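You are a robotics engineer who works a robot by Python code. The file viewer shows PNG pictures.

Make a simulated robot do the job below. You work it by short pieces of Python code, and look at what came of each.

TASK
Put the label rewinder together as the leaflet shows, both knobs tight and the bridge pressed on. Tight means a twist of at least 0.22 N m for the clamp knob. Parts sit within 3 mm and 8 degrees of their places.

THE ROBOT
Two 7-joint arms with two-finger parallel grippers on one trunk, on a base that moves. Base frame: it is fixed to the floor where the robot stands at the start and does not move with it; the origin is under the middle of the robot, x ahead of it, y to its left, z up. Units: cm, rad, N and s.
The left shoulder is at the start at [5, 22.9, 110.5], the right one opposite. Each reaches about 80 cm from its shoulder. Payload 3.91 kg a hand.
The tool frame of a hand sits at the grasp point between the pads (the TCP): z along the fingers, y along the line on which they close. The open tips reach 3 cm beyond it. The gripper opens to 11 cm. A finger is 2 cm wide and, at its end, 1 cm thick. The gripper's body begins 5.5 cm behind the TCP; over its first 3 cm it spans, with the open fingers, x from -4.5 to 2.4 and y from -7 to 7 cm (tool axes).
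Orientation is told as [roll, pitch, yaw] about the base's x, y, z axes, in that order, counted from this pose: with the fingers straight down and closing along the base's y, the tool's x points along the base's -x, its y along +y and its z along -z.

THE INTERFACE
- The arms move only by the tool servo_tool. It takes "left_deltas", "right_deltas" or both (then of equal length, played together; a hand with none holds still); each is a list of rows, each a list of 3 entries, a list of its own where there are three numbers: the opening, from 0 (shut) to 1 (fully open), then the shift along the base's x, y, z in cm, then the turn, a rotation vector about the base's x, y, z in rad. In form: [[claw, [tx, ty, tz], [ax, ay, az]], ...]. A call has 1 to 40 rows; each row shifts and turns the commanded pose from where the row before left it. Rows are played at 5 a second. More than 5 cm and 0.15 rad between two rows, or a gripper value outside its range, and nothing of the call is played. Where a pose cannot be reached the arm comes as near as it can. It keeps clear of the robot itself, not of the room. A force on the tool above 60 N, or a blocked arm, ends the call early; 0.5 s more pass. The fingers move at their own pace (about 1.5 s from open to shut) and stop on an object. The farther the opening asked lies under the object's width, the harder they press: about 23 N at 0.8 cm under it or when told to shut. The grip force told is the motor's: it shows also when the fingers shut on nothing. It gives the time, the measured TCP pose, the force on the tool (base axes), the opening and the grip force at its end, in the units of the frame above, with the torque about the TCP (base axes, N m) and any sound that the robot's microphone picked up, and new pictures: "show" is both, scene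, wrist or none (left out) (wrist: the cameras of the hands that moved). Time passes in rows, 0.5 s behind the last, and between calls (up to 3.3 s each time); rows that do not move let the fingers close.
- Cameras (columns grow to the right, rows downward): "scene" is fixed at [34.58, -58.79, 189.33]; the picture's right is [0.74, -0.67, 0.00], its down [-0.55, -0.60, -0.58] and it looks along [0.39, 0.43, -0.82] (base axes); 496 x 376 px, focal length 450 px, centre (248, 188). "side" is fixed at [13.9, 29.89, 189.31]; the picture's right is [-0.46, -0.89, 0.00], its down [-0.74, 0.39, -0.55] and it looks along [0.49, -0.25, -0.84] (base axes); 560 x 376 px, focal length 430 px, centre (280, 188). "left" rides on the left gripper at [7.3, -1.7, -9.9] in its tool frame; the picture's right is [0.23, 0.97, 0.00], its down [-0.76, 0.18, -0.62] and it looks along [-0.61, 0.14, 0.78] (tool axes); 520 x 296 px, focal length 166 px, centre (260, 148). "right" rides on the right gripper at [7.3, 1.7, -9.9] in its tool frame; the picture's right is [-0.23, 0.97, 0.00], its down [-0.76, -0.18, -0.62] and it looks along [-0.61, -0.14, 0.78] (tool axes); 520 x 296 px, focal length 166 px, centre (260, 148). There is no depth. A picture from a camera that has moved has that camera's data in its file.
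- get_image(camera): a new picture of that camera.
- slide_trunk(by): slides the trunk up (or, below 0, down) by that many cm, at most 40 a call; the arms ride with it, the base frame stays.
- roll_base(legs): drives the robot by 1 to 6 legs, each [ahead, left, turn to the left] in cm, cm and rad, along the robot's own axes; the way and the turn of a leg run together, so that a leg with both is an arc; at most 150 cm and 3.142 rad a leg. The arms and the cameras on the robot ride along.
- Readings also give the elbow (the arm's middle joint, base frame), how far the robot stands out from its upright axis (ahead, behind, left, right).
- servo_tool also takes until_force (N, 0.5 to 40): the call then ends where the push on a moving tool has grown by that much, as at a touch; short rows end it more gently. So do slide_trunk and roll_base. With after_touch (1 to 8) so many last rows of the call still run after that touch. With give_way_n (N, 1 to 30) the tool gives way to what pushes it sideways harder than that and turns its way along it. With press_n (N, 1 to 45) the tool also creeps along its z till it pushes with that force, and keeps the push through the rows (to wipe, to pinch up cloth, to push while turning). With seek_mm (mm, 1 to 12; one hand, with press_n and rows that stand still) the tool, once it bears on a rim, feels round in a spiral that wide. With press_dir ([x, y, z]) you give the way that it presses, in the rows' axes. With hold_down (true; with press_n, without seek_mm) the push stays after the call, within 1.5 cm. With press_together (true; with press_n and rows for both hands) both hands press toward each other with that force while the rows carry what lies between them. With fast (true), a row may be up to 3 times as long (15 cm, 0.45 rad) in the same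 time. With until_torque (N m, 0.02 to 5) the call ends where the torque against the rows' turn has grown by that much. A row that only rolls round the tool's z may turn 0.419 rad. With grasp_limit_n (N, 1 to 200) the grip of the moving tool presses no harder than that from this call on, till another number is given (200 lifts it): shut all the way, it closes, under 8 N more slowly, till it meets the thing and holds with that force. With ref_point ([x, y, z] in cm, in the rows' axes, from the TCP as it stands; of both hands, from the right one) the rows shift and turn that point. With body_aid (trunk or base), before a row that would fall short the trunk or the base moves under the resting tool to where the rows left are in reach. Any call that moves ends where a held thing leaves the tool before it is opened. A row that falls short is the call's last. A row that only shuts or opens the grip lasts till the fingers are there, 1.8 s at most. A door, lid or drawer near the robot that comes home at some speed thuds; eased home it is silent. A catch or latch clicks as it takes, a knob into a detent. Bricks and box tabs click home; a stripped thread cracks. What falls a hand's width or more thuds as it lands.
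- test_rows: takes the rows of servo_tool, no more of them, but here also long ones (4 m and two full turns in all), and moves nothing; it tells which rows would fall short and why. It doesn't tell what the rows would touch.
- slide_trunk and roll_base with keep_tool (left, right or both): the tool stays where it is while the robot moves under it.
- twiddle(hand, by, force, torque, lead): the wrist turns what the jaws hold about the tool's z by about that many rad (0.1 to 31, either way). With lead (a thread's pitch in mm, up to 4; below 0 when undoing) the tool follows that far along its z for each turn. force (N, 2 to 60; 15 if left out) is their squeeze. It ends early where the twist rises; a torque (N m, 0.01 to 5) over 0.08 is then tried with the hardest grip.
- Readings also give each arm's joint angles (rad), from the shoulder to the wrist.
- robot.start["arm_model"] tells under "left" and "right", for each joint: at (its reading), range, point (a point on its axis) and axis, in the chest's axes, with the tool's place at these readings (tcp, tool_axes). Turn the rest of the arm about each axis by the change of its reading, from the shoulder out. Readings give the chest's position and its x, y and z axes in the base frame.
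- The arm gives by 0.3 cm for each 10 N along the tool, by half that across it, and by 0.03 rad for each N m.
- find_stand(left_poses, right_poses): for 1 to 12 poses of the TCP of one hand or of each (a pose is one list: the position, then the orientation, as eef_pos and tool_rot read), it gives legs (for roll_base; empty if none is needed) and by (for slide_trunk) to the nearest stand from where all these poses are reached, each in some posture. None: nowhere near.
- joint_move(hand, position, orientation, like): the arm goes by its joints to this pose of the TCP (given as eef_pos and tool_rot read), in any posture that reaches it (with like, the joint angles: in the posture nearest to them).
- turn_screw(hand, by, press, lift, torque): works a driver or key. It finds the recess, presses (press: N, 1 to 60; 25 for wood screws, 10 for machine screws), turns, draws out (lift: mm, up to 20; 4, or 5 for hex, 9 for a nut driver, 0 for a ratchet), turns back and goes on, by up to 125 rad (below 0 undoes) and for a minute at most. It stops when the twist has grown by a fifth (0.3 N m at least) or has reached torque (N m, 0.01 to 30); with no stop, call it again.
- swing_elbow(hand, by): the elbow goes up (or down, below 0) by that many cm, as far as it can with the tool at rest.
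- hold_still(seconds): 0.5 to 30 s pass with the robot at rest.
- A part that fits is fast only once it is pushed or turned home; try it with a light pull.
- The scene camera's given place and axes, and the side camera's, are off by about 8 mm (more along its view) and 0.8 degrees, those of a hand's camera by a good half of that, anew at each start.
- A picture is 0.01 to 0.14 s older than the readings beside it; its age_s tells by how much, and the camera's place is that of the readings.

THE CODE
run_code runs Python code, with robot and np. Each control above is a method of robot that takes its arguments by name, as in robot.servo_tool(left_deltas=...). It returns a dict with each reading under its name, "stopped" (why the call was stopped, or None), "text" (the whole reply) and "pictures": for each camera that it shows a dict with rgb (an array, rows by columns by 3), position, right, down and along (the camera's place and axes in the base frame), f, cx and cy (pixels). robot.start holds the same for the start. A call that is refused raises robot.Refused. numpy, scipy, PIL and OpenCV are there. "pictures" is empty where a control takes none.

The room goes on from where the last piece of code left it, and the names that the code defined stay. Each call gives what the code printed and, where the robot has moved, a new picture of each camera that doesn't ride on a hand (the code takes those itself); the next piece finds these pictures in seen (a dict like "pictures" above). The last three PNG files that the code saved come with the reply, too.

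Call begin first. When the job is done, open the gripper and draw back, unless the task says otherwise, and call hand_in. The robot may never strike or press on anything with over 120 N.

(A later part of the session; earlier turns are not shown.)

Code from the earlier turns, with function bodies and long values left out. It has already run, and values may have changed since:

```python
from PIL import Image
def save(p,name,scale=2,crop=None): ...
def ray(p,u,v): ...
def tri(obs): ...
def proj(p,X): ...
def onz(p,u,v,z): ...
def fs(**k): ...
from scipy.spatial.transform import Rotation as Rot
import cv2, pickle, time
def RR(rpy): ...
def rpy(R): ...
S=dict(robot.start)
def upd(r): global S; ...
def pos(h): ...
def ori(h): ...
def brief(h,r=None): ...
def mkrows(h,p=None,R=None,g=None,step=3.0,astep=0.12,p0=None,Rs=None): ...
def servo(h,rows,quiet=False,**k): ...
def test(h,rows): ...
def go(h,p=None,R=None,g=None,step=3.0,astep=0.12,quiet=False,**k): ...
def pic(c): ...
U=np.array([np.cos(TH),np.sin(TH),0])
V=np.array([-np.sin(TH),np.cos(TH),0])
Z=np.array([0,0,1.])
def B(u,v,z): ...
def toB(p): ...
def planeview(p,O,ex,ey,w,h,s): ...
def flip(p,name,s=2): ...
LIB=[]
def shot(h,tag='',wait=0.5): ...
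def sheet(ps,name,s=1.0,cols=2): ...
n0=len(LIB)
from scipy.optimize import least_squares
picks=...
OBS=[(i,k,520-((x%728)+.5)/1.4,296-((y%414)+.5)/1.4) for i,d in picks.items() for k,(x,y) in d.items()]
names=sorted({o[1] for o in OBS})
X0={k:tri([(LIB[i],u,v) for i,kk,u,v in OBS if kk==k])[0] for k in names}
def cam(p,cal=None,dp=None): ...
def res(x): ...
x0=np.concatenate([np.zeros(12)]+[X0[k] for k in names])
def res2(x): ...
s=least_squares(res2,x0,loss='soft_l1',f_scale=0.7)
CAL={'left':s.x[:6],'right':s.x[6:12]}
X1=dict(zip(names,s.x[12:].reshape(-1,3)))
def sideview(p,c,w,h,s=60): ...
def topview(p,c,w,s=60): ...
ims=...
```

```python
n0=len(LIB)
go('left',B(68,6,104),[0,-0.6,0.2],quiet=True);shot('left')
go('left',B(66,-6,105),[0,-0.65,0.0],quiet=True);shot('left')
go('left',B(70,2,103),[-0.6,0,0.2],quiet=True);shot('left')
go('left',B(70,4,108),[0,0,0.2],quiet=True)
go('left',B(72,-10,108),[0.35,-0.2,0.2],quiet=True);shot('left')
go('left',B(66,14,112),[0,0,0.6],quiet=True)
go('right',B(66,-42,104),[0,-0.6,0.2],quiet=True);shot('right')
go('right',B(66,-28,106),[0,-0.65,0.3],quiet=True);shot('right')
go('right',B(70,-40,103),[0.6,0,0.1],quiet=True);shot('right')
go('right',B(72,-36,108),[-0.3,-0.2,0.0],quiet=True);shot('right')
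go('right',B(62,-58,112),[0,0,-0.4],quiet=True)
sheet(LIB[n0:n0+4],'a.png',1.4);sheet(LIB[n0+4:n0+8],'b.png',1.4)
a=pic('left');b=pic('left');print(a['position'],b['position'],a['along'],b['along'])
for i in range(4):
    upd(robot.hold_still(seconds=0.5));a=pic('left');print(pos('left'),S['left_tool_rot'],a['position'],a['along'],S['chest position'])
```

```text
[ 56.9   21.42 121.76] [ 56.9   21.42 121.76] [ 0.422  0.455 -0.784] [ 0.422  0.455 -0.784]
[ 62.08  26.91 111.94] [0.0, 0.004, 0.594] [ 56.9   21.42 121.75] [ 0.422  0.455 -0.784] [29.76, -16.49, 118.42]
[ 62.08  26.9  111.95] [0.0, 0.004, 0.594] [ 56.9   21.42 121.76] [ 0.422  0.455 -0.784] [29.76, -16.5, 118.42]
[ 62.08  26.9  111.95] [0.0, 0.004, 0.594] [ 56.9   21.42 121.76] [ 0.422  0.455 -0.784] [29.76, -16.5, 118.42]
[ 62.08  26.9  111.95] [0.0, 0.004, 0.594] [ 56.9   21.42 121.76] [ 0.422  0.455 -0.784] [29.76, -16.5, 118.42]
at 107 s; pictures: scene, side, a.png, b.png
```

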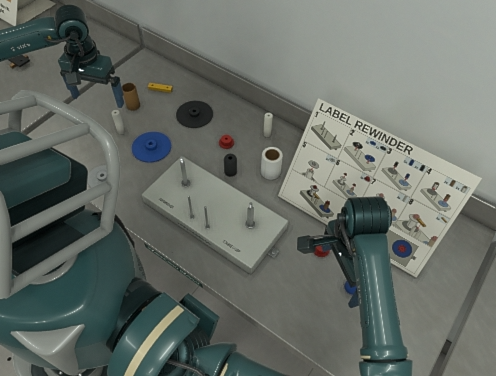

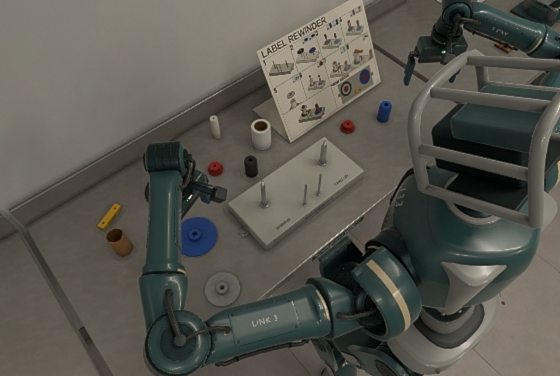

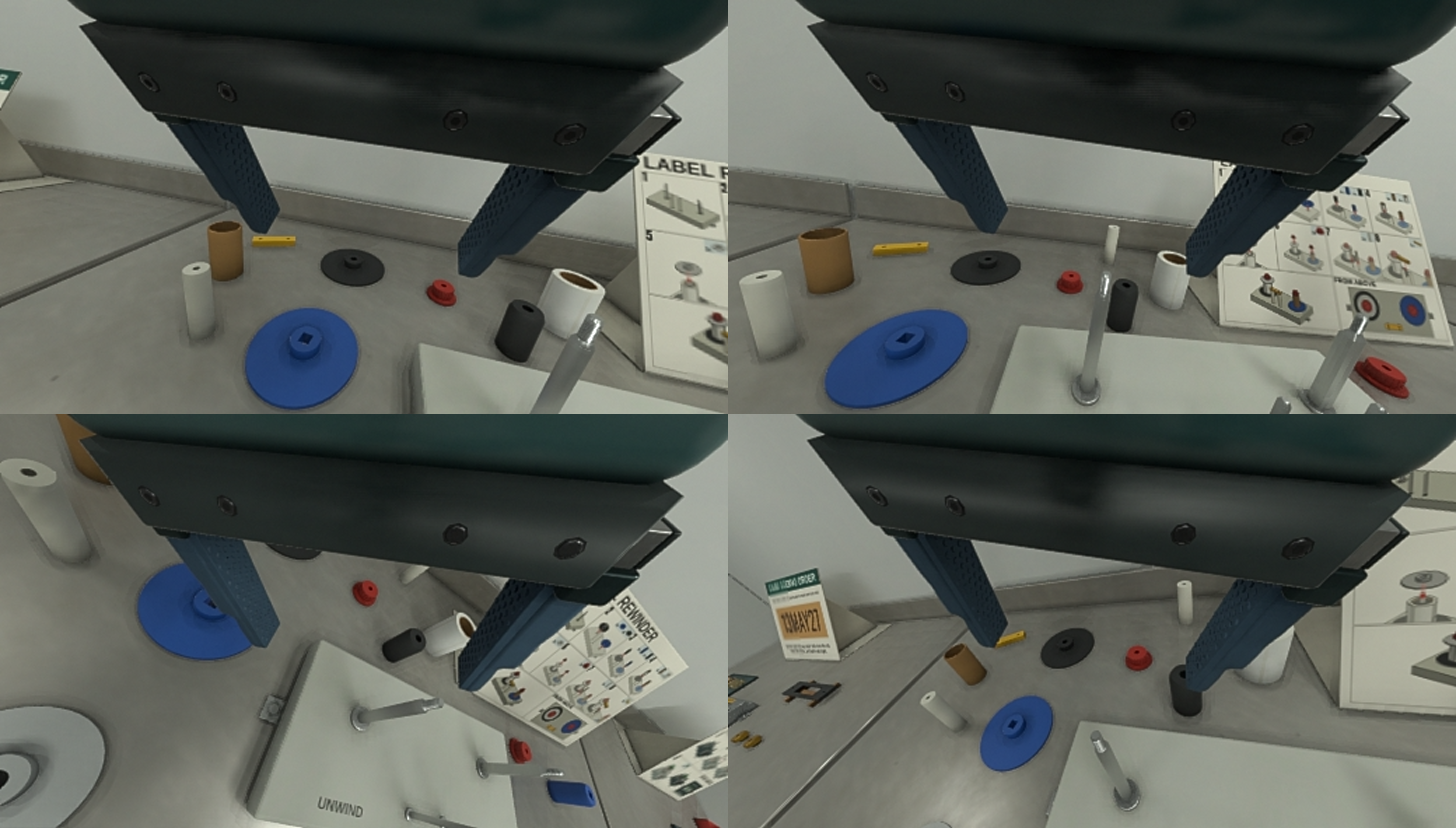

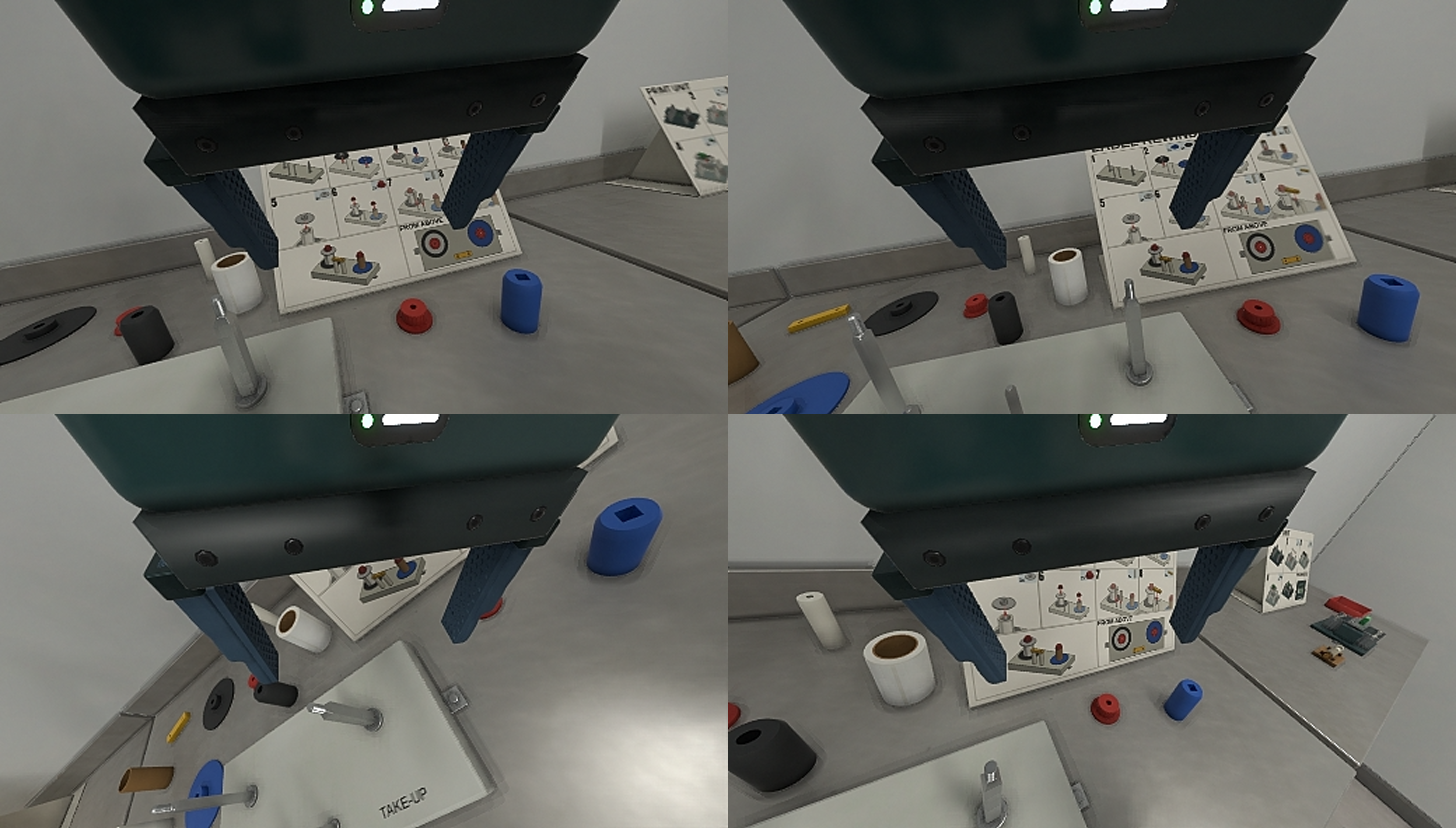

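```python
picks.update({16:dict(roller1=(196,268),core_top=(225,226),bluedisc=(305,339),blackdisc=(352,260),knob1=(443,285),blackhub=(525,306),roll=(578,279),cornerFL=(420,343),unw_tip=(596,317),bridge_h1=(262,238),bridge_h2=(287,239)),
17:dict(roller1=(761,276),core_top=(823,233),bluedisc=(904,338),blackdisc=(988,258),knob1=(1071,275),blackhub=(1127,283),roller2=(1113,228),unw_base=(1086,390),unw_tip=(1105,274),tu_tip=(1364,318),cornerFL=(1020,326),cornerFR=(1319,350)),
18:dict(roller1=(28,471),knob1=(367,589),blackhub=(419,637),cornerFL=(321,641),unw_base=(359,718),unw_tip=(440,703),tu_base=(483,768),bluehub=(590,796)),
19:dict(roller1=(927,696),core_top=(956,651),bluedisc=(1012,724),blackdisc=(1064,641),knob1=(1139,652),roller2=(1184,583),unw_base=(1127,797),unw_tip=(1095,735),cornerFL=(1080,721)),
20:dict(blackdisc=(39,325),roll=(230,260),knob2=(413,304),bluehub=(522,276),tu_tip=(216,297),tu_base=(250,390),cornerFR=(331,317),blackhub=(139,312)),
21:dict(bridge_h1=(801,321),bridge_h2=(834,313),blackdisc=(901,306),knob1=(974,298),blackhub=(1001,297),roller2=(1024,237),roll=(1066,255),knob2=(1260,306),bluehub=(1393,282),tu_tip=(1129,282),tu_base=(1139,375),unw_tip=(853,316),cornerFR=(1181,313)),
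22:dict(bluehub=(629,513),roll=(290,618),cornerFR=(404,641),tu_base=(374,719),tu_tip=(312,708),unw_base=(250,797)),
23:dict(roller2=(810,596),roll=(897,646),blackhub=(749,737),knob2=(1106,703),bluehub=(1192,686),tu_tip=(991,765),cornerFR=(1043,720))})
OBS=[(i,k,520-((x%728)+.5)/1.4,296-((y%414)+.5)/1.4) for i,d in picks.items() for k,(x,y) in d.items()]
ids=sorted(picks)
def res3(x):
    cal={'left':x[:7],'right':x[7:14]};X=dict(zip(names,x[14:14+3*len(names)].reshape(-1,3)));dps=x[14+3*len(names):].reshape(-1,6)
    cs={i:cam(LIB[i],cal[LIB[i]['hand']],dps[j]) for j,i in enumerate(ids)}
    return np.concatenate([(proj(cs[i],X[k])-[u,v])/0.5 for i,k,u,v in OBS]+[(dps/[.08,.08,.08,.002,.002,.002]).ravel(),x[[6,13]]/0.005])
x0=np.concatenate([np.zeros(14)]+[X1[k] for k in names]+[np.zeros(6*len(ids))])
t=time.time()
s=least_squares(res3,x0,loss='soft_l1',f_scale=2,x_scale='jac',max_nfev=25)
print(time.time()-t,'rms',0.5*np.sqrt(np.mean(s.fun[:2*len(OBS)]**2)));CAL={'left':s.x[:7],'right':s.x[7:14]};print(CAL)
X1=dict(zip(names,s.x[14:14+3*len(names)].reshape(-1,3)))
dps=s.x[14+3*len(names):].reshape(-1,6);print(dps.std(0))
for j,i in enumerate(ids): LIB[i]['dp']=dps[j]
for k in names: print(k,toB(X1[k]),end='; ')
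```

```text
16.182179927825928 rms 0.6212372147216556
{'left': array([-0.081, -0.184,  0.992,  0.004, -0.008,  0.004,  0.   ]), 'right': array([ 0.173, -0.404, -0.48 , -0.004,  0.003,  0.006,  0.004])}
[0.052 0.05  0.061 0.001 0.001 0.001]
blackdisc [94.839  9.773 84.886]; blackhub [ 83.765 -13.648  90.019]; bluedisc [76.266 11.239 85.157]; bluehub [ 73.677 -60.032  89.893]; bridge_h1 [95.03  28.103 85.231]; bridge_h2 [96.833 23.848 85.072]; cleardisc [59.387 14.136 84.928]; core_top [85.405 27.998 91.535]; cornerFL [77.179 -0.828 87.416]; cornerFR [ 77.813 -37.623  87.106]; cornerNL [60.527 -1.141 87.437]; cornerNR [ 61.162 -37.557  87.485]; knob1 [91.461 -5.904 85.608]; knob2 [ 78.053 -48.127  85.605]; pin1_base [ 63.4   -16.718  87.811]; pin1_tip [ 63.297 -16.712  97.419]; pin2_base [ 63.374 -21.991  87.692]; pin2_tip [ 63.392 -21.886  97.461]; roll [ 90.848 -23.15   91.521]; roller1 [75.172 22.907 92.019]; roller2 [102.285 -13.761  91.838]; tu_base [ 70.89  -30.241  87.57 ]; tu_tip [ 70.878 -30.253  97.449]; unw_base [70.512 -8.265 87.654]; unw_tip [70.468 -8.235 98.998];
at 107 s; pictures: none, as the robot has not moved
```

```python
from scipy.ndimage import map_coordinates, gaussian_filter
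BM=np.stack([U,V,Z],1)
M=dict(z0=83.4,disc_R=5.8,disc_zt=83.8,hub_r=1.65,hub_z=85.1,hole_r=0.63,sq_a=0.64,cl_R=4.4,cl_zt=83.7,cl_r=1.5,cl_z=84.95,cl_h=0.63,
 man_r=1.65,bk_z=90.0,bl_z=89.9,kn_R=2.2,kn_zs=84.1,kn_r=1.65,kn_z=85.6,kn_h=0.42,roll_R=2.9,roll_z=91.5,roll_r=1.9,core_R=1.95,core_z=91.5,
 rl_r=1.1,rl_z=91.9,rl_h=0.33,sp_r=0.6,tip_r=0.4,unw_z=99.0,tu_z=97.4,pin_r=0.29,pin_z=97.4,pl_z=87.4,col_r=1.15,col_z=87.7,bluedisc_yaw=-0.08,bluehub_yaw=-0.25,
 pl_u0=60.85,pl_u1=77.5,pl_v0=-37.6,pl_v1=-1.0,pl_yaw=0.015,tu_a=0.6,tu_yaw=0.015)
for k,kk in dict(blackdisc='blackdisc',bluedisc='bluedisc',cleardisc='cleardisc',blackhub='blackhub',bluehub='bluehub',knob1='knob1',knob2='knob2',roll='roll',core='core_top',roller1='roller1',roller2='roller2',unw='unw_base',tu='tu_base',pin1='pin1_base',pin2='pin2_base').items():
    M[k+'_u'],M[k+'_v']=toB(X1[kk])[:2]
def val(M,a):
    if isinstance(a,str): return M[a]
    if isinstance(a,tuple): return M[a[0]]+a[1]
    return a
def deps(f):
    out=[f[1]+'_u',f[1]+'_v'] if f[0]!='plate' else ['pl_u0','pl_u1','pl_v0','pl_v1','pl_yaw','pl_z']
    for a in f[2:]:
        if isinstance(a,str) and a in M: out.append(a)
        if isinstance(a,tuple): out.append(a[0])
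    return list(dict.fromkeys(out))
def fpts(f,M,o,t):
    # o: camera position in bench frame; t in [0,1); returns bench-frame points
    if f[0]=='plate':
        e=f[1];s=0.06+0.88*t
        u=np.full_like(t,M['pl_u%d'%(e%2)]) if e<2 else M['pl_u0']+(M['pl_u1']-M['pl_u0'])*s
        v=np.full_like(t,M['pl_v%d'%(e%2)]) if e>=2 else M['pl_v0']+(M['pl_v1']-M['pl_v0'])*s
        a=M['pl_yaw'];du=u-69;dv=v+19
        return np.stack([69+du*np.cos(a)-dv*np.sin(a),-19+du*np.sin(a)+dv*np.cos(a),np.full_like(t,M['pl_z'])],1)
    c=np.array([M[f[1]+'_u'],M[f[1]+'_v']]);r=val(M,f[2]);d=o[:2]-c;a0=np.arctan2(d[1],d[0]);D=np.linalg.norm(d)
    if f[0]=='circ':
        z=val(M,f[3]);al=np.arccos(min(r/D,1))
        a={'full':2*np.pi*t,'near':a0+al*0.9*(2*t-1),'far':a0+np.pi+(np.pi-al)*0.95*(2*t-1)}[f[4]]
        return np.stack([c[0]+r*np.cos(a),c[1]+r*np.sin(a),np.full_like(t,z)],1)
    if f[0] in('side','sqside'):
        za,zb=val(M,f[3]),val(M,f[4]);sg=np.where(t<0.5,1,-1);z=za+(zb-za)*((2*t)%1)
        if f[0]=='side': a=a0+sg*np.arccos(min(r/D,1))
        else:
            y=val(M,f[5])+np.pi/4;a=y+np.round((a0+sg*np.pi/2-y)/(np.pi/2))*np.pi/2;r=r*2**.5
        return np.stack([c[0]+r*np.cos(a),c[1]+r*np.sin(a),z],1)
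    if f[0]=='rect':
        z=val(M,f[3]);y=val(M,f[4]);r2=val(M,f[5]) if len(f)>5 else r;e=np.floor(4*t);s=((4*t)%1*2-1)*0.72;a=y+e*np.pi/2
        ra=np.where(e%2==0,r,r2);rb=np.where(e%2==0,r2,r)
        return np.stack([c[0]+ra*np.cos(a)-rb*s*np.sin(a),c[1]+ra*np.sin(a)+rb*s*np.cos(a),np.full_like(t,z)],1)
FE={}
FE['blackdisc']=[('circ','blackdisc','disc_R','disc_zt','far'),('circ','blackdisc','disc_R','z0','near'),('circ','blackdisc','hole_r','hub_z','full')]
FE['bluedisc']=[('circ','bluedisc','disc_R','disc_zt','far'),('circ','bluedisc','disc_R','z0','near'),('rect','bluedisc','sq_a','hub_z','bluedisc_yaw'),('circ','bluedisc','hub_r','hub_z','near')]
FE['cleardisc']=[('circ','cleardisc','cl_R','cl_zt','far'),('circ','cleardisc','cl_h','cl_z','full'),('circ','cleardisc','cl_r','cl_z','near')]
FE['blackhub']=[('circ','blackhub','man_r','bk_z','far'),('circ','blackhub','hole_r','bk_z','full'),('side','blackhub','man_r',('z0',.5),('bk_z',-.3)),('circ','blackhub','man_r','z0','near')]
FE['bluehub']=[('circ','bluehub','man_r','bl_z','far'),('rect','bluehub','sq_a','bl_z','bluehub_yaw'),('side','bluehub','man_r',('z0',.5),('bl_z',-.3)),('circ','bluehub','man_r','z0','near')]
for k in('knob1','knob2'): FE[k]=[('circ',k,'kn_h','kn_z','full'),('circ',k,'kn_r','kn_z','full'),('circ',k,'kn_R','z0','near')]
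FE['roll']=[('circ','roll','roll_R','roll_z','far'),('circ','roll','roll_r','roll_z','full'),('side','roll','roll_R',('z0',2),('roll_z',-.3))]
FE['core']=[('circ','core','core_R','core_z','far'),('side','core','core_R',('z0',.5),('core_z',-.3)),('circ','core','core_R','z0','near')]
for k in('roller1','roller2'): FE[k]=[('circ',k,'rl_h','rl_z','full'),('circ',k,'rl_r','rl_z','far'),('side',k,'rl_r',('z0',3),('rl_z',-.3))]
FE['unw']=[('side','unw','sp_r',('pl_z',2.5),('unw_z',-2.4)),('side','unw','tip_r',('unw_z',-1.2),('unw_z',-.2)),('circ','unw','tip_r','unw_z','far')]
FE['tu']=[('sqside','tu','tu_a',('pl_z',2.5),('tu_z',-2.8),'tu_yaw'),('side','tu','tip_r',('tu_z',-1.2),('tu_z',-.2)),('circ','tu','tip_r','tu_z','far')]
for k in('pin1','pin2'): FE[k]=[('side',k,'pin_r',('pl_z',1.5),('pin_z',-0.8))]
FE['plate']=[('plate',e) for e in range(4)]
OCC=dict(blackhub=('man_r','z0','bk_z'),bluehub=('man_r','z0','bl_z'),roll=('roll_R','z0','roll_z'),core=('core_R','z0','core_z'),roller1=('rl_r','z0','rl_z'),roller2=('rl_r','z0','rl_z'),unw=('sp_r','pl_z','unw_z'),tu=(0.85,'pl_z','tu_z'),pin1=('pin_r','pl_z','pin_z'),pin2=('pin_r','pl_z','pin_z'),knob1=('kn_R','z0','kn_z'),knob2=('kn_R','z0','kn_z'))
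def polymask(poly):
    m=np.zeros((296,520),'uint8');cv2.fillPoly(m,[np.array([[520-x/1.4,296-y/1.4] for x,y in poly],'int32')],1);return cv2.dilate(m,np.ones((7,7),'uint8'))>0
MASK={'left':polymask([(60,-5),(80,30),(152,115),(190,170),(215,192),(255,235),(275,230),(281,205),(245,130),(508,165),(457,245),(458,277),(480,278),(500,257),(522,250),(600,195),(640,175),(683,120),(690,70),(735,30),(735,-5)]),
'right':polymask([(55,-5),(133,98),(143,155),(160,185),(232,248),(245,250),(260,270),(280,268),(280,237),(242,170),(470,135),(441,210),(452,230),(470,228),(485,203),(520,150),(560,115),(590,55),(625,-5)])}
def visible(X,o,own,objs):
    ok=np.ones(len(X),bool)
    for k,(r,za,zb) in OCC.items():
        if k==own or k not in objs: continue
        c=np.array([M[k+'_u'],M[k+'_v']]);r=val(M,r)+0.35;za=val(M,za);zb=val(M,zb)+0.2
        d=o-X;t0=np.clip((za-X[:,2])/d[:,2],0,1);t1=np.clip((zb-X[:,2])/d[:,2],0,1)
        t=np.clip(((c-X[:,:2])*d[:,:2]).sum(1)/(d[:,:2]**2).sum(1),t0,t1)
        ok&=~((np.linalg.norm(X[:,:2]+t[:,None]*d[:,:2]-c,axis=1)<r)&(t1>0))
    if own not in('plate','unw','tu','pin1','pin2') and 'z0' in M:
        d=o-X;t=(M['pl_z']-X[:,2])/d[:,2];Y=X+t[:,None]*d
        ok&=~((t>0)&(Y[:,0]>60.3)&(Y[:,0]<78.1)&(Y[:,1]>-38.1)&(Y[:,1]<-0.5))
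    return ok
def assoc(p,objs,w=2.0,thr=3.0,mask=None,feats=None):
    q=cam(p);o=q['position']@BM;out=[]
    if 'sm' not in p: p['sm']=gaussian_filter(p['rgb'].astype(float),(0.6,0.6,0))
    mask=p.get('mask',MASK[p['hand']]) if mask is None else mask
    for k in objs:
      for f in (FE[k] if feats is None else feats):
        if f[0]=='plate':
            e=f[1];far=[o[0]>M['pl_u0']+1,o[0]<M['pl_u1']-1,o[1]>M['pl_v0']+1,o[1]<M['pl_v1']-1][e]
            if not far: continue
        t=(np.arange(40)+.5)/40;X=fpts(f,M,o,t)
        if ((X@BM.T-q['position'])@q['along']).max()<5: continue
        uv=proj(q,X@BM.T);L=np.median(np.linalg.norm(np.diff(uv,axis=0),axis=1))*40
        n=int(np.clip(L/2.0,8,40))//4*4;t=(np.arange(n)+.5)/n;X=fpts(f,M,o,t);uv=proj(q,X@BM.T)
        tg=proj(q,fpts(f,M,o,t+1e-4)@BM.T)-uv;tg/=np.linalg.norm(tg,axis=1)[:,None]+1e-12;nr=np.stack([-tg[:,1],tg[:,0]],1)
        ok=(uv[:,0]>4)&(uv[:,0]<516)&(uv[:,1]>4)&(uv[:,1]<292)&((X@BM.T-q['position'])@q['along']>5)
        ok[ok]&=~mask[uv[ok,1].astype(int),uv[ok,0].astype(int)]
        ok&=visible(X,o,k,objs)
        if ok.sum()<4: continue
        t,uv,nr=t[ok],uv[ok],nr[ok];ss=np.arange(-w-.5,w+.51,0.125)
        Q=uv[:,None]+ss[None,:,None]*nr[:,None]-0.5
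        I=np.stack([map_coordinates(p['sm'][...,c],[Q[...,1],Q[...,0]],order=3,prefilter=False,mode='nearest') for c in range(3)],-1)
        G=np.linalg.norm(I[:,8:]-I[:,:-8],axis=2);sc=ss[4:-4];j=G.argmax(1);g=G.max(1)
        ok=(j>0)&(j<len(sc)-1)&(g>thr)
        if ok.sum()<4: continue
        out.append(dict(p=p,f=f,t=t[ok],m=uv[ok]+sc[j[ok],None]*nr[ok],n=nr[ok],w=np.clip(g[ok]/15,0.3,1)*(0.5 if f[0]=='plate' else 1)))
    return out
def bres(b,Mx,cal,dp):
    q=cam(b['p'],cal,dp);return ((proj(q,fpts(b['f'],Mx,q['position']@BM,b['t'])@BM.T)-b['m'])*b['n']).sum(1)
def fit(bl,free,fitcal=False,fitdp=True,sig=0.5,dps=(.07,.07,.07,.0015,.0015,.0015),it=2,prior=1.0):
    ps={b['p']['id']:b['p'] for b in bl};idx={k:i for i,k in enumerate(free)};n=len(free)
    ci={'left':n,'right':n+7};n+=14;pi={i:n+6*j for j,i in enumerate(ps)};n+=6*len(ps)
    for p in ps.values(): p.setdefault('dp',np.zeros(6))
    for _ in range(it):
        H=np.zeros((n,n));g=np.zeros(n);rs=[]
        for b in bl:
            p=b['p'];cal=CAL[p['hand']];dp=p['dp'];r=bres(b,M,cal,dp);cols=[];J=[];b['r']=r
            for k in deps(b['f']):
                if k in idx: M[k]+=1e-4;J.append((bres(b,M,cal,dp)-r)/1e-4);M[k]-=1e-4;cols.append(idx[k])
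            if fitcal:
                for j in range(7): J.append((bres(b,M,cal+np.eye(7)[j]*1e-5,dp)-r)/1e-5);cols.append(ci[p['hand']]+j)
            if fitdp:
                for j in range(6): J.append((bres(b,M,cal,dp+np.eye(6)[j]*1e-5)-r)/1e-5);cols.append(pi[p['id']]+j)
            rs.append(r)
            if not J: continue
            J=np.array(J).T;w=b['w']**2/sig**2/(1+(r/0.5)**2)
            H[np.ix_(cols,cols)]+=J.T@(w[:,None]*J);g[cols]+=J.T@(w*r)
        d=np.zeros(n);d[:len(free)]=1/prior**2
        for h in ci: d[ci[h]:ci[h]+7]=[1,1,1,1e3,1e3,1e3,1e5];g[ci[h]+6]+=1e5*CAL[h][6]*fitcal
        for i,p in ps.items(): d[pi[i]:pi[i]+6]=1/np.array(dps)**2;g[pi[i]:pi[i]+6]+=p['dp']/np.array(dps)**2*fitdp
        Cv=np.linalg.inv(H+np.diag(d));x=-Cv@g
        for k in free: M[k]+=x[idx[k]]
        if fitcal:
            for h in ci: CAL[h]=CAL[h]+x[ci[h]:ci[h]+7]
        if fitdp:
            for i,p in ps.items(): p['dp']=p['dp']+x[pi[i]:pi[i]+6]
    rs=np.concatenate(rs);return len(rs),float(np.median(abs(rs))),dict(zip(free,np.sqrt(np.diag(Cv))))
ALL=list(FE);t=time.time()
for w in (3,2,1.5):
    bl=sum([assoc(p,ALL,w) for p in LIB],[])
    nn,md,sd=fit(bl,[k for k in M if k not in('col_r','col_z','pin_z')],fitcal=w<3,it=2);print(w,nn,md,time.time()-t)
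print(CAL);print({k:(round(v,3),round(sd.get(k,0),3)) for k,v in M.items()})
print(np.array([p['dp'] for p in LIB]).std(0))
```

```text
3 8889 0.1576114817278412 3.375211715698242
2 9149 0.11934439559030198 7.5978007316589355
1.5 9093 0.12189191714612245 11.51968002319336
{'left': array([-0.051, -0.067,  0.914,  0.007, -0.009,  0.002, -0.001]), 'right': array([ 0.128, -0.304, -0.393, -0.002,  0.003,  0.005, -0.   ])}
{'z0': (np.float64(83.587), np.float64(0.051)), 'disc_R': (np.float64(5.983), np.float64(0.009)), 'disc_zt': (np.float64(83.899), np.float64(0.052)), 'hub_r': (np.float64(1.65), np.float64(0.01)), 'hub_z': (np.float64(85.151), np.float64(0.052)), 'hole_r': (np.float64(0.557), np.float64(0.01)), 'sq_a': (np.float64(0.594), np.float64(0.008)), 'cl_R': (np.float64(4.428), np.float64(0.016)), 'cl_zt': (np.float64(83.96), np.float64(0.06)), 'cl_r': (np.float64(1.44), np.float64(0.011)), 'cl_z': (np.float64(84.958), np.float64(0.058)), 'cl_h': (np.float64(0.588), np.float64(0.012)), 'man_r': (np.float64(1.893), np.float64(0.004)), 'bk_z': (np.float64(89.782), np.float64(0.052)), 'bl_z': (np.float64(89.786), np.float64(0.052)), 'kn_R': (np.float64(2.391), np.float64(0.008)), 'kn_zs': (np.float64(84.1), np.float64(1.0)), 'kn_r': (np.float64(1.655), np.float64(0.005)), 'kn_z': (np.float64(85.626), np.float64(0.051)), 'kn_h': (np.float64(0.39), np.float64(0.009)), 'roll_R': (np.float64(2.907), np.float64(0.006)), 'roll_z': (np.float64(91.555), np.float64(0.051)), 'roll_r': (np.float64(2.05), np.float64(0.006)), 'core_R': (np.float64(2.235), np.float64(0.006)), 'core_z': (np.float64(91.37), np.float64(0.054)), 'rl_r': (np.float64(1.191), np.float64(0.004)), 'rl_z': (np.float64(91.958), np.float64(0.052)), 'rl_h': (np.float64(0.304), np.float64(0.008)), 'sp_r': (np.float64(0.588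), np.float64(0.003)), 'tip_r': (np.float64(0.386), np.float64(0.004)), 'unw_z': (np.float64(99.01), np.float64(0.053)), 'tu_z': (np.float64(97.572), np.float64(0.053)), 'pin_r': (np.float64(0.288), np.float64(0.004)), 'pin_z': (97.4, 0), 'pl_z': (np.float64(87.369), np.float64(0.053)), 'col_r': (1.15, 0), 'col_z': (87.7, 0), 'bluedisc_yaw': (np.float64(-0.111), np.float64(0.043)), 'bluehub_yaw': (np.float64(-0.395), np.float64(0.067)), 'pl_u0': (np.float64(60.705), np.float64(0.025)), 'pl_u1': (np.float64(77.6), np.float64(0.023)), 'pl_v0': (np.float64(-37.731), np.float64(0.03)), 'pl_v1': (np.float64(-0.84), np.float64(0.03)), 'pl_yaw': (np.float64(0.017), np.float64(0.001)), 'tu_a': (np.float64(0.595), np.float64(0.003)), 'tu_yaw': (np.float64(0.003), np.float64(0.012)), 'blackdisc_u': (np.float64(94.72), np.float64(0.042)), 'blackdisc_v': (np.float64(9.829), np.float64(0.042)), 'bluedisc_u': (np.float64(76.294), np.float64(0.031)), 'bluedisc_v': (np.float64(11.264), np.float64(0.039)), 'cleardisc_u': (np.float64(59.313), np.float64(0.036)), 'cleardisc_v': (np.float64(14.168), np.float64(0.045)), 'blackhub_u': (np.float64(83.652), np.float64(0.025)), 'blackhub_v': (np.float64(-13.641), np.float64(0.022)), 'bluehub_u': (np.float64(73.675), np.float64(0.036)), 'bluehub_v': (np.float64(-60.02), np.float64(0.05)), 'knob1_u': (np.float64(91.475), np.float64(0.034)), 'knob1_v': (np.float64(-5.841), np.float64(0.03)), 'knob2_u': (np.float64(78.033), np.float64(0.03)), 'knob2_v': (np.float64(-48.199), np.float64(0.036)), 'roll_u': (np.float64(90.746), np.float64(0.03)), 'roll_v': (np.float64(-23.074), np.float64(0.025)), 'core_u': (np.float64(85.443), np.float64(0.047)), 'core_v': (np.float64(28.179), np.float64(0.062)), 'roller1_u': (np.float64(75.144), np.float64(0.039)), 'roller1_v':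 (np.float64(23.059), np.float64(0.054)), 'roller2_u': (np.float64(102.074), np.float64(0.046)), 'roller2_v': (np.float64(-13.749), np.float64(0.033)), 'unw_u': (np.float64(70.499), np.float64(0.02)), 'unw_v': (np.float64(-8.244), np.float64(0.022)), 'tu_u': (np.float64(70.88), np.float64(0.02)), 'tu_v': (np.float64(-30.247), np.float64(0.022)), 'pin1_u': (np.float64(63.343), np.float64(0.022)), 'pin1_v': (np.float64(-16.77), np.float64(0.021)), 'pin2_u': (np.float64(63.428), np.float64(0.022)), 'pin2_v': (np.float64(-21.969), np.float64(0.022))}
[0.054 0.051 0.053 0.001 0.001 0.001]
at 107 s; pictures: none, as the robot has not moved
```

```python
def overlay(p,objs,s=3,crop=None,feats=None):
    q=cam(p);o=q['position']@BM;im=cv2.resize(np.ascontiguousarray(p['rgb']),None,fx=s,fy=s,interpolation=cv2.INTER_CUBIC)
    for k in objs:
        for f in (FE[k] if feats is None else feats):
            X=fpts(f,M,o,(np.arange(32)+.5)/32)@BM.T
            for (x,y),ok in zip(proj(q,X)*s-0.5,(X-q['position'])@q['along']>3):
                if ok and abs(x)<1e4 and abs(y)<1e4: cv2.circle(im,(int(round(x)),int(round(y))),1,(0,255,0),-1)
    im=im[::-1,::-1]
    if crop: im=im[crop[1]*s:crop[3]*s,crop[0]*s:crop[2]*s]
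    return np.ascontiguousarray(im)
def W(k,z=0): return B(M[k+'_u'],M[k+'_v'],z)
Image.fromarray(overlay(LIB[16],ALL,4,(110,130,460,296))).save('a.png')
ims=[sideview(LIB[i],W(k,87.5),7,12,40) for i,k in ((22,'bluehub'),(21,'bluehub'),(23,'blackhub'),(17,'core'),(16,'roller1'))]
ims2=[sideview(LIB[i],W(k,z),7,12,40) for i,k,z in ((20,'knob2',87.5),(23,'roll',87.5),(17,'bluedisc',87.5),(21,'tu',92),(13,'pin2',93))]
Image.fromarray(np.vstack([np.hstack(ims),np.hstack(ims2)])).save('b.png')
```

```text
at 107 s; pictures: a.png, b.png
```

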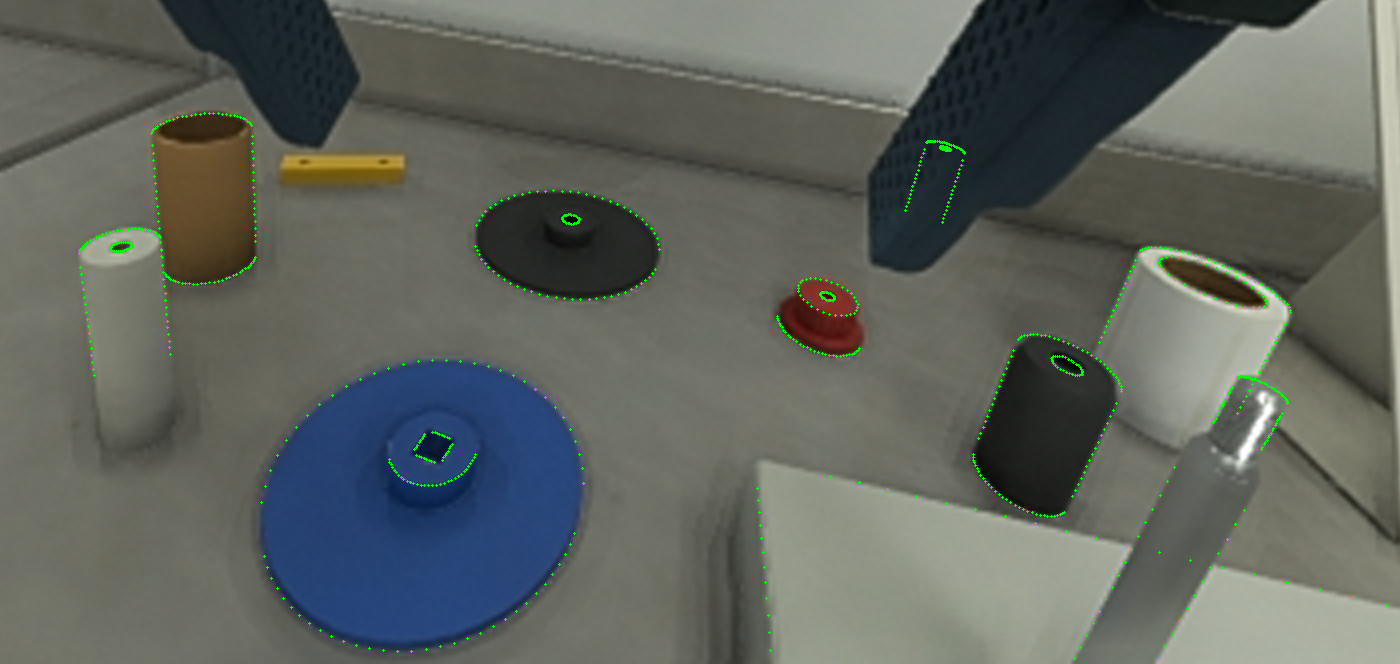

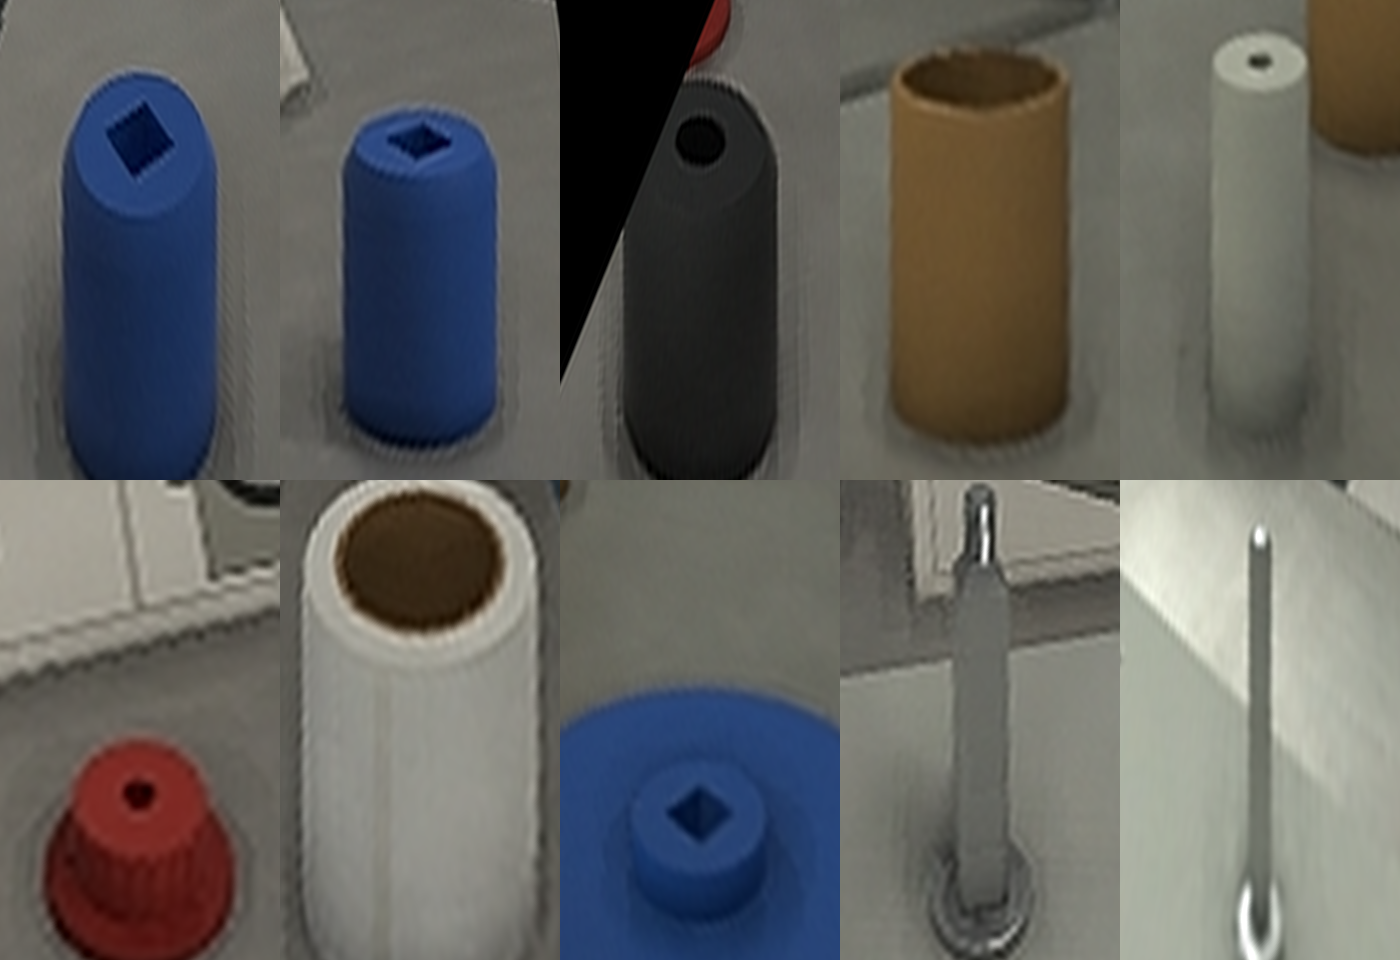

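```python
M['man_t']=1.65;M['bk_z']=M['bl_z']=90.0;M['bhole_r']=0.62;M['bsq_a']=0.62
FE['blackhub']=[('circ','blackhub','man_t','bk_z','far'),('circ','blackhub','bhole_r','bk_z','full'),('side','blackhub','man_r',('z0',.5),('bk_z',-.9)),('circ','blackhub','man_r','z0','near')]
FE['bluehub']=[('circ','bluehub','man_t','bl_z','far'),('rect','bluehub','bsq_a','bl_z','bluehub_yaw'),('side','bluehub','man_r',('z0',.5),('bl_z',-.9)),('circ','bluehub','man_r','z0','near')]
for w in (2,1.5,1.5):
    bl=sum([assoc(p,ALL,w) for p in LIB],[])
    nn,md,sd=fit(bl,[k for k in M if k not in('col_r','col_z','pin_z')],fitcal=True,it=2);print(w,nn,md)
def pm(ks=None): print({k:round(float(M[k]),3) for k in (ks or M)})
print(CAL);pm()
go('left',B(63,28,92),[0,0,0.2],quiet=True)
FP=[]
for g in (0.6,0.4,0.3,0.2,0.0):
    servo('left',[[g,[0,0,0],[0,0,0]]]);FP.append(shot('left','finger'))
servo('left',[[0.3,[0,0,0],[0,0,0]]])
go('left',B(63,28,89.5),[0,0,0.2])
servo('left',[[0.3,[0,0,-0.15],[0,0,0]]]*28,until_force=3)
FP.append(shot('left','touch'));brief('left')
sheet(FP,'a.png',1.4)
go('left',B(63,28,92),[0,0,0.2])
```

```text
2 9075 0.12058750555770678
1.5 9049 0.12154376256815308
1.5 9053 0.12328393789174663
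{'left': array([-0.05 , -0.061,  0.903,  0.007, -0.009,  0.002, -0.001]), 'right': array([ 0.121, -0.312, -0.39 , -0.002,  0.003,  0.005, -0.   ])}
{'z0': 83.598, 'disc_R': 5.983, 'disc_zt': 83.912, 'hub_r': 1.652, 'hub_z': 85.164, 'hole_r': 0.569, 'sq_a': 0.601, 'cl_R': 4.428, 'cl_zt': 83.971, 'cl_r': 1.438, 'cl_z': 84.967, 'cl_h': 0.593, 'man_r': 1.909, 'bk_z': 89.956, 'bl_z': 89.966, 'kn_R': 2.393, 'kn_zs': 84.1, 'kn_r': 1.655, 'kn_z': 85.637, 'kn_h': 0.389, 'roll_R': 2.907, 'roll_z': 91.559, 'roll_r': 2.05, 'core_R': 2.236, 'core_z': 91.383, 'rl_r': 1.192, 'rl_z': 91.965, 'rl_h': 0.305, 'sp_r': 0.588, 'tip_r': 0.385, 'unw_z': 99.028, 'tu_z': 97.59, 'pin_r': 0.289, 'pin_z': 97.4, 'pl_z': 87.38, 'col_r': 1.15, 'col_z': 87.7, 'bluedisc_yaw': -0.11, 'bluehub_yaw': -0.344, 'pl_u0': 60.707, 'pl_u1': 77.601, 'pl_v0': -37.734, 'pl_v1': -0.84, 'pl_yaw': 0.017, 'tu_a': 0.595, 'tu_yaw': 0.004, 'blackdisc_u': 94.72, 'blackdisc_v': 9.835, 'bluedisc_u': 76.291, 'bluedisc_v': 11.267, 'cleardisc_u': 59.311, 'cleardisc_v': 14.169, 'blackhub_u': 83.67, 'blackhub_v': -13.638, 'bluehub_u': 73.693, 'bluehub_v': -60.034, 'knob1_u': 91.475, 'knob1_v': -5.84, 'knob2_u': 78.04, 'knob2_v': -48.196, 'roll_u': 90.753, 'roll_v': -23.074, 'core_u': 85.439, 'core_v': 28.186, 'roller1_u': 75.14, 'roller1_v': 23.067, 'roller2_u': 102.082, 'roller2_v': -13.743, 'unw_u': 70.499, 'unw_v': -8.242, 'tu_u': 70.883, 'tu_v': -30.251, 'pin1_u': 63.344, 'pin1_v': -16.768, 'pin2_u': 63.43, 'pin2_v': -21.968, 'man_t': 1.637, 'bhole_r': 0.602, 'bsq_a': 0.624}
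left t 110.4 pos [56.17, 40.1, 91.71] rot [0.003, -0.007, 0.202] F [0.6, 0.5, 0.0] T [0.01, 0.0, 0.0] open 6.55 gf 0.1 stop None
    left joints allow a turn about the tool's z of: [0.0, -5.934]
left t 111.7 pos [56.18, 40.1, 91.72] rot [0.003, -0.007, 0.202] F [0.1, 1.2, -0.1] T [0.0, 0.0, 0.02] open 4.36 gf 0.0 stop None
    left joints allow a turn about the tool's z of: [0.0, -5.934]
left t 112.8 pos [56.17, 40.1, 91.72] rot [0.001, -0.007, 0.202] F [-0.2, 0.6, 1.1] T [0.0, 0.01, -0.03] open 3.26 gf 0.1 stop None
    left joints allow a turn about the tool's z of: [0.0, -5.934]
left t 113.9 pos [56.17, 40.1, 91.72] rot [0.001, -0.007, 0.202] F [-0.2, -0.7, 0.3] T [0.03, 0.0, 0.0] open 2.15 gf 0.0 stop None
    left joints allow a turn about the tool's z of: [0.0, -5.934]
left t 115.2 pos [56.17, 40.1, 91.72] rot [0.001, -0.007, 0.202] F [-0.4, 1.5, 0.8] T [-0.02, 0.02, -0.01] open 0.0 gf 18.7 stop None
    left joints allow a turn about the tool's z of: [0.0, -5.934]
left t 116.5 pos [56.18, 40.1, 91.72] rot [0.001, -0.007, 0.202] F [0.4, -0.6, 0.4] T [0.01, -0.01, -0.05] open 3.31 gf 0.0 stop None
    left joints allow a turn about the tool's z of: [0.0, -5.934]
left t 117.2 pos [55.97, 39.78, 89.61] rot [-0.002, 0.001, 0.201] F [-0.6, -0.4, 0.0] T [-0.03, 0.0, 0.0] open 3.31 gf 0.1 stop None
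    left joints allow a turn about the tool's z of: [0.0, -5.934]
left t 122.4 pos [56.06, 39.79, 86.54] rot [-0.002, 0.001, 0.201] F [0.0, -0.4, -0.4] T [0.0, 0.02, 0.0] open 3.31 gf 0.0 stop stopped in row 24 (left hand): the force on the tool changed by as much as was asked; the commanded pose now lies on the row's line, as far along as the tool got
    left joints allow a turn about the tool's z of: [0.0, -5.934] | stopped in row 24 (left hand): the force on the tool changed by as much as was asked; the commanded pose now lies on the row's line, as far along as the tool got
left t 122.9 pos [56.06, 39.79, 86.54] rot [-0.002, 0.001, 0.201] F [-0.3, -0.2, 0.2] T [-0.02, -0.03, -0.01] open 3.31 gf 0.1 stop None
left t 123.9 pos [56.24, 39.89, 91.84] rot [0.004, 0.004, 0.202] F [0.1, 0.0, 0.4] T [0.01, 0.01, 0.03] open 3.31 gf 0.1 stop None
    left joints allow a turn about the tool's z of: [0.0, -5.934]
at 124 s; pictures: scene, side, a.png
```

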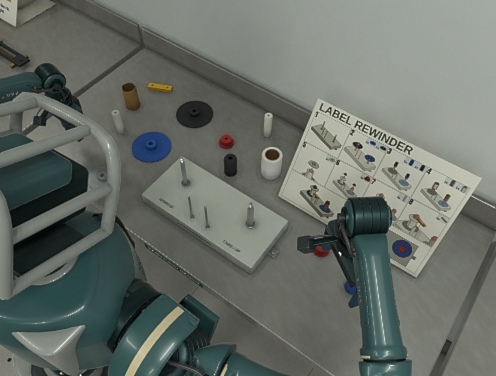

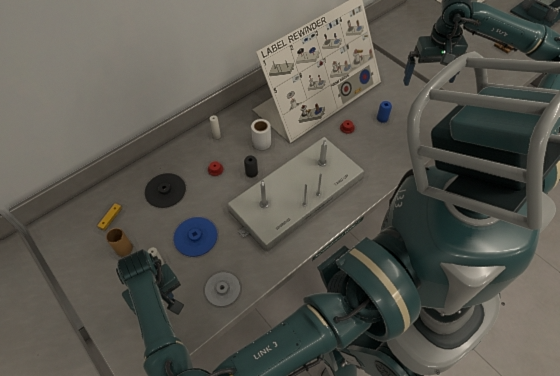

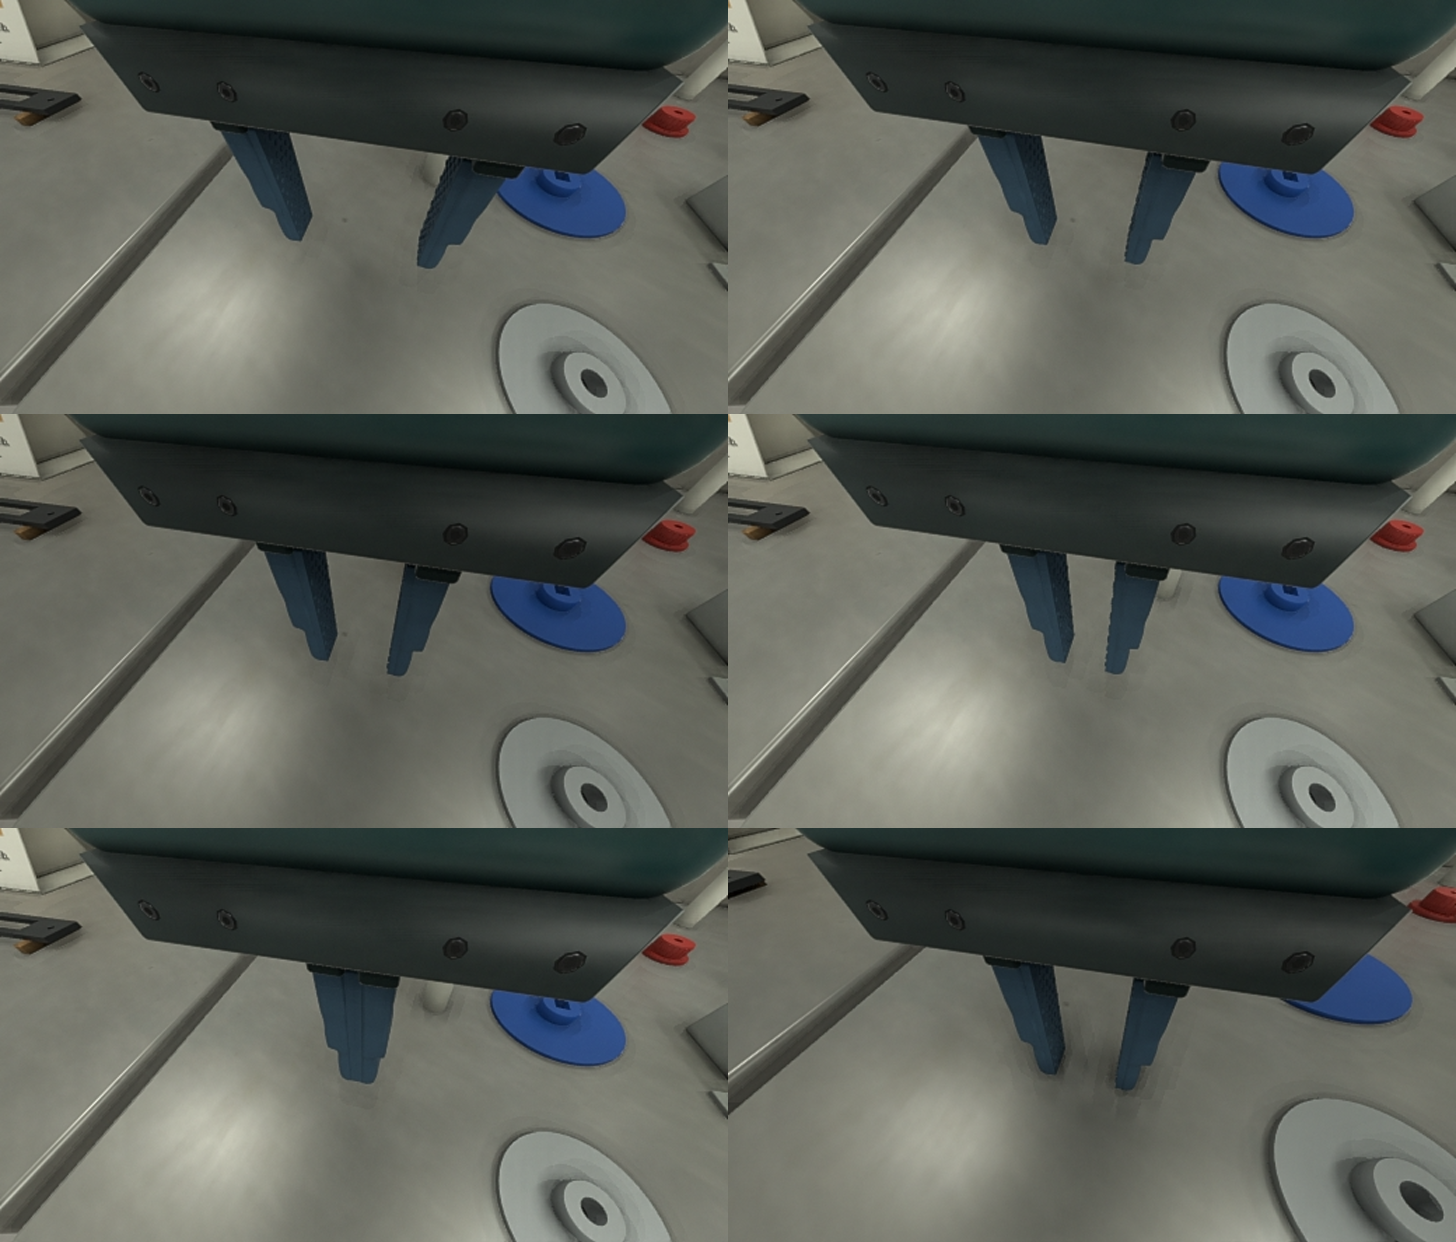

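```python
go('left',B(60,24,104),[0,0,0.6],g=1,quiet=True)
go('left',B(54,14,104),[0,0,2.6],quiet=True)
go('left',B(52,10,102),[0,0,4.5],quiet=True);brief('left')
p=shot('left','hip');q=cam(p);print(toB(q['position']))
s_=3;im=cv2.resize(np.ascontiguousarray(p['rgb']),None,fx=s_,fy=s_,interpolation=cv2.INTER_CUBIC)
for u in (26,31,36,41,46,51.8):
    for z,col in((83.6,(255,0,0)),(78,(255,255,0))):
        a=proj(q,B(u,-8,z))*s_;b=proj(q,B(u,-16,z))*s_
        cv2.line(im,tuple(a.astype(int)),tuple(b.astype(int)),col,1)
Image.fromarray(im[::-1,::-1]).save('a.png')
for h in('left','right'):
    ps=[p for p in LIB[:24] if p['hand']==h]
    d=np.array([p['R'].T@(p['position']-p['tcp']) for p in ps]);print(h,d.mean(0),d.std(0))
    e=np.array([p['R']@(p['R'].T@(p['position']-p['tcp'])-d.mean(0)) for p in ps]);dp=np.array([p['dp'][:3] for p in ps])
    print(np.corrcoef(e.ravel(),dp.ravel())[0,1],(e+dp).std(0),dp.std(0))
```

```text
left t 132.6 pos [49.16, 20.24, 102.04] rot [-0.004, -0.001, -1.78] F [0.0, 0.2, -0.1] T [0.01, 0.01, 0.0] open 10.98 gf 0.1 stop None
    left joints allow a turn about the tool's z of: [4.887, -0.873]
[ 53.537  17.088 111.196]
left [ 7.335 -1.703 -9.819] [0.062 0.111 0.093]
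-0.7493745091763087 [0.061 0.061 0.059] [0.062 0.057 0.068]
right [ 7.309  1.698 -9.848] [0.093 0.081 0.061]
-0.5642492165366985 [0.064 0.062 0.057] [0.038 0.043 0.033]
at 133 s; pictures: scene, side, a.png
```

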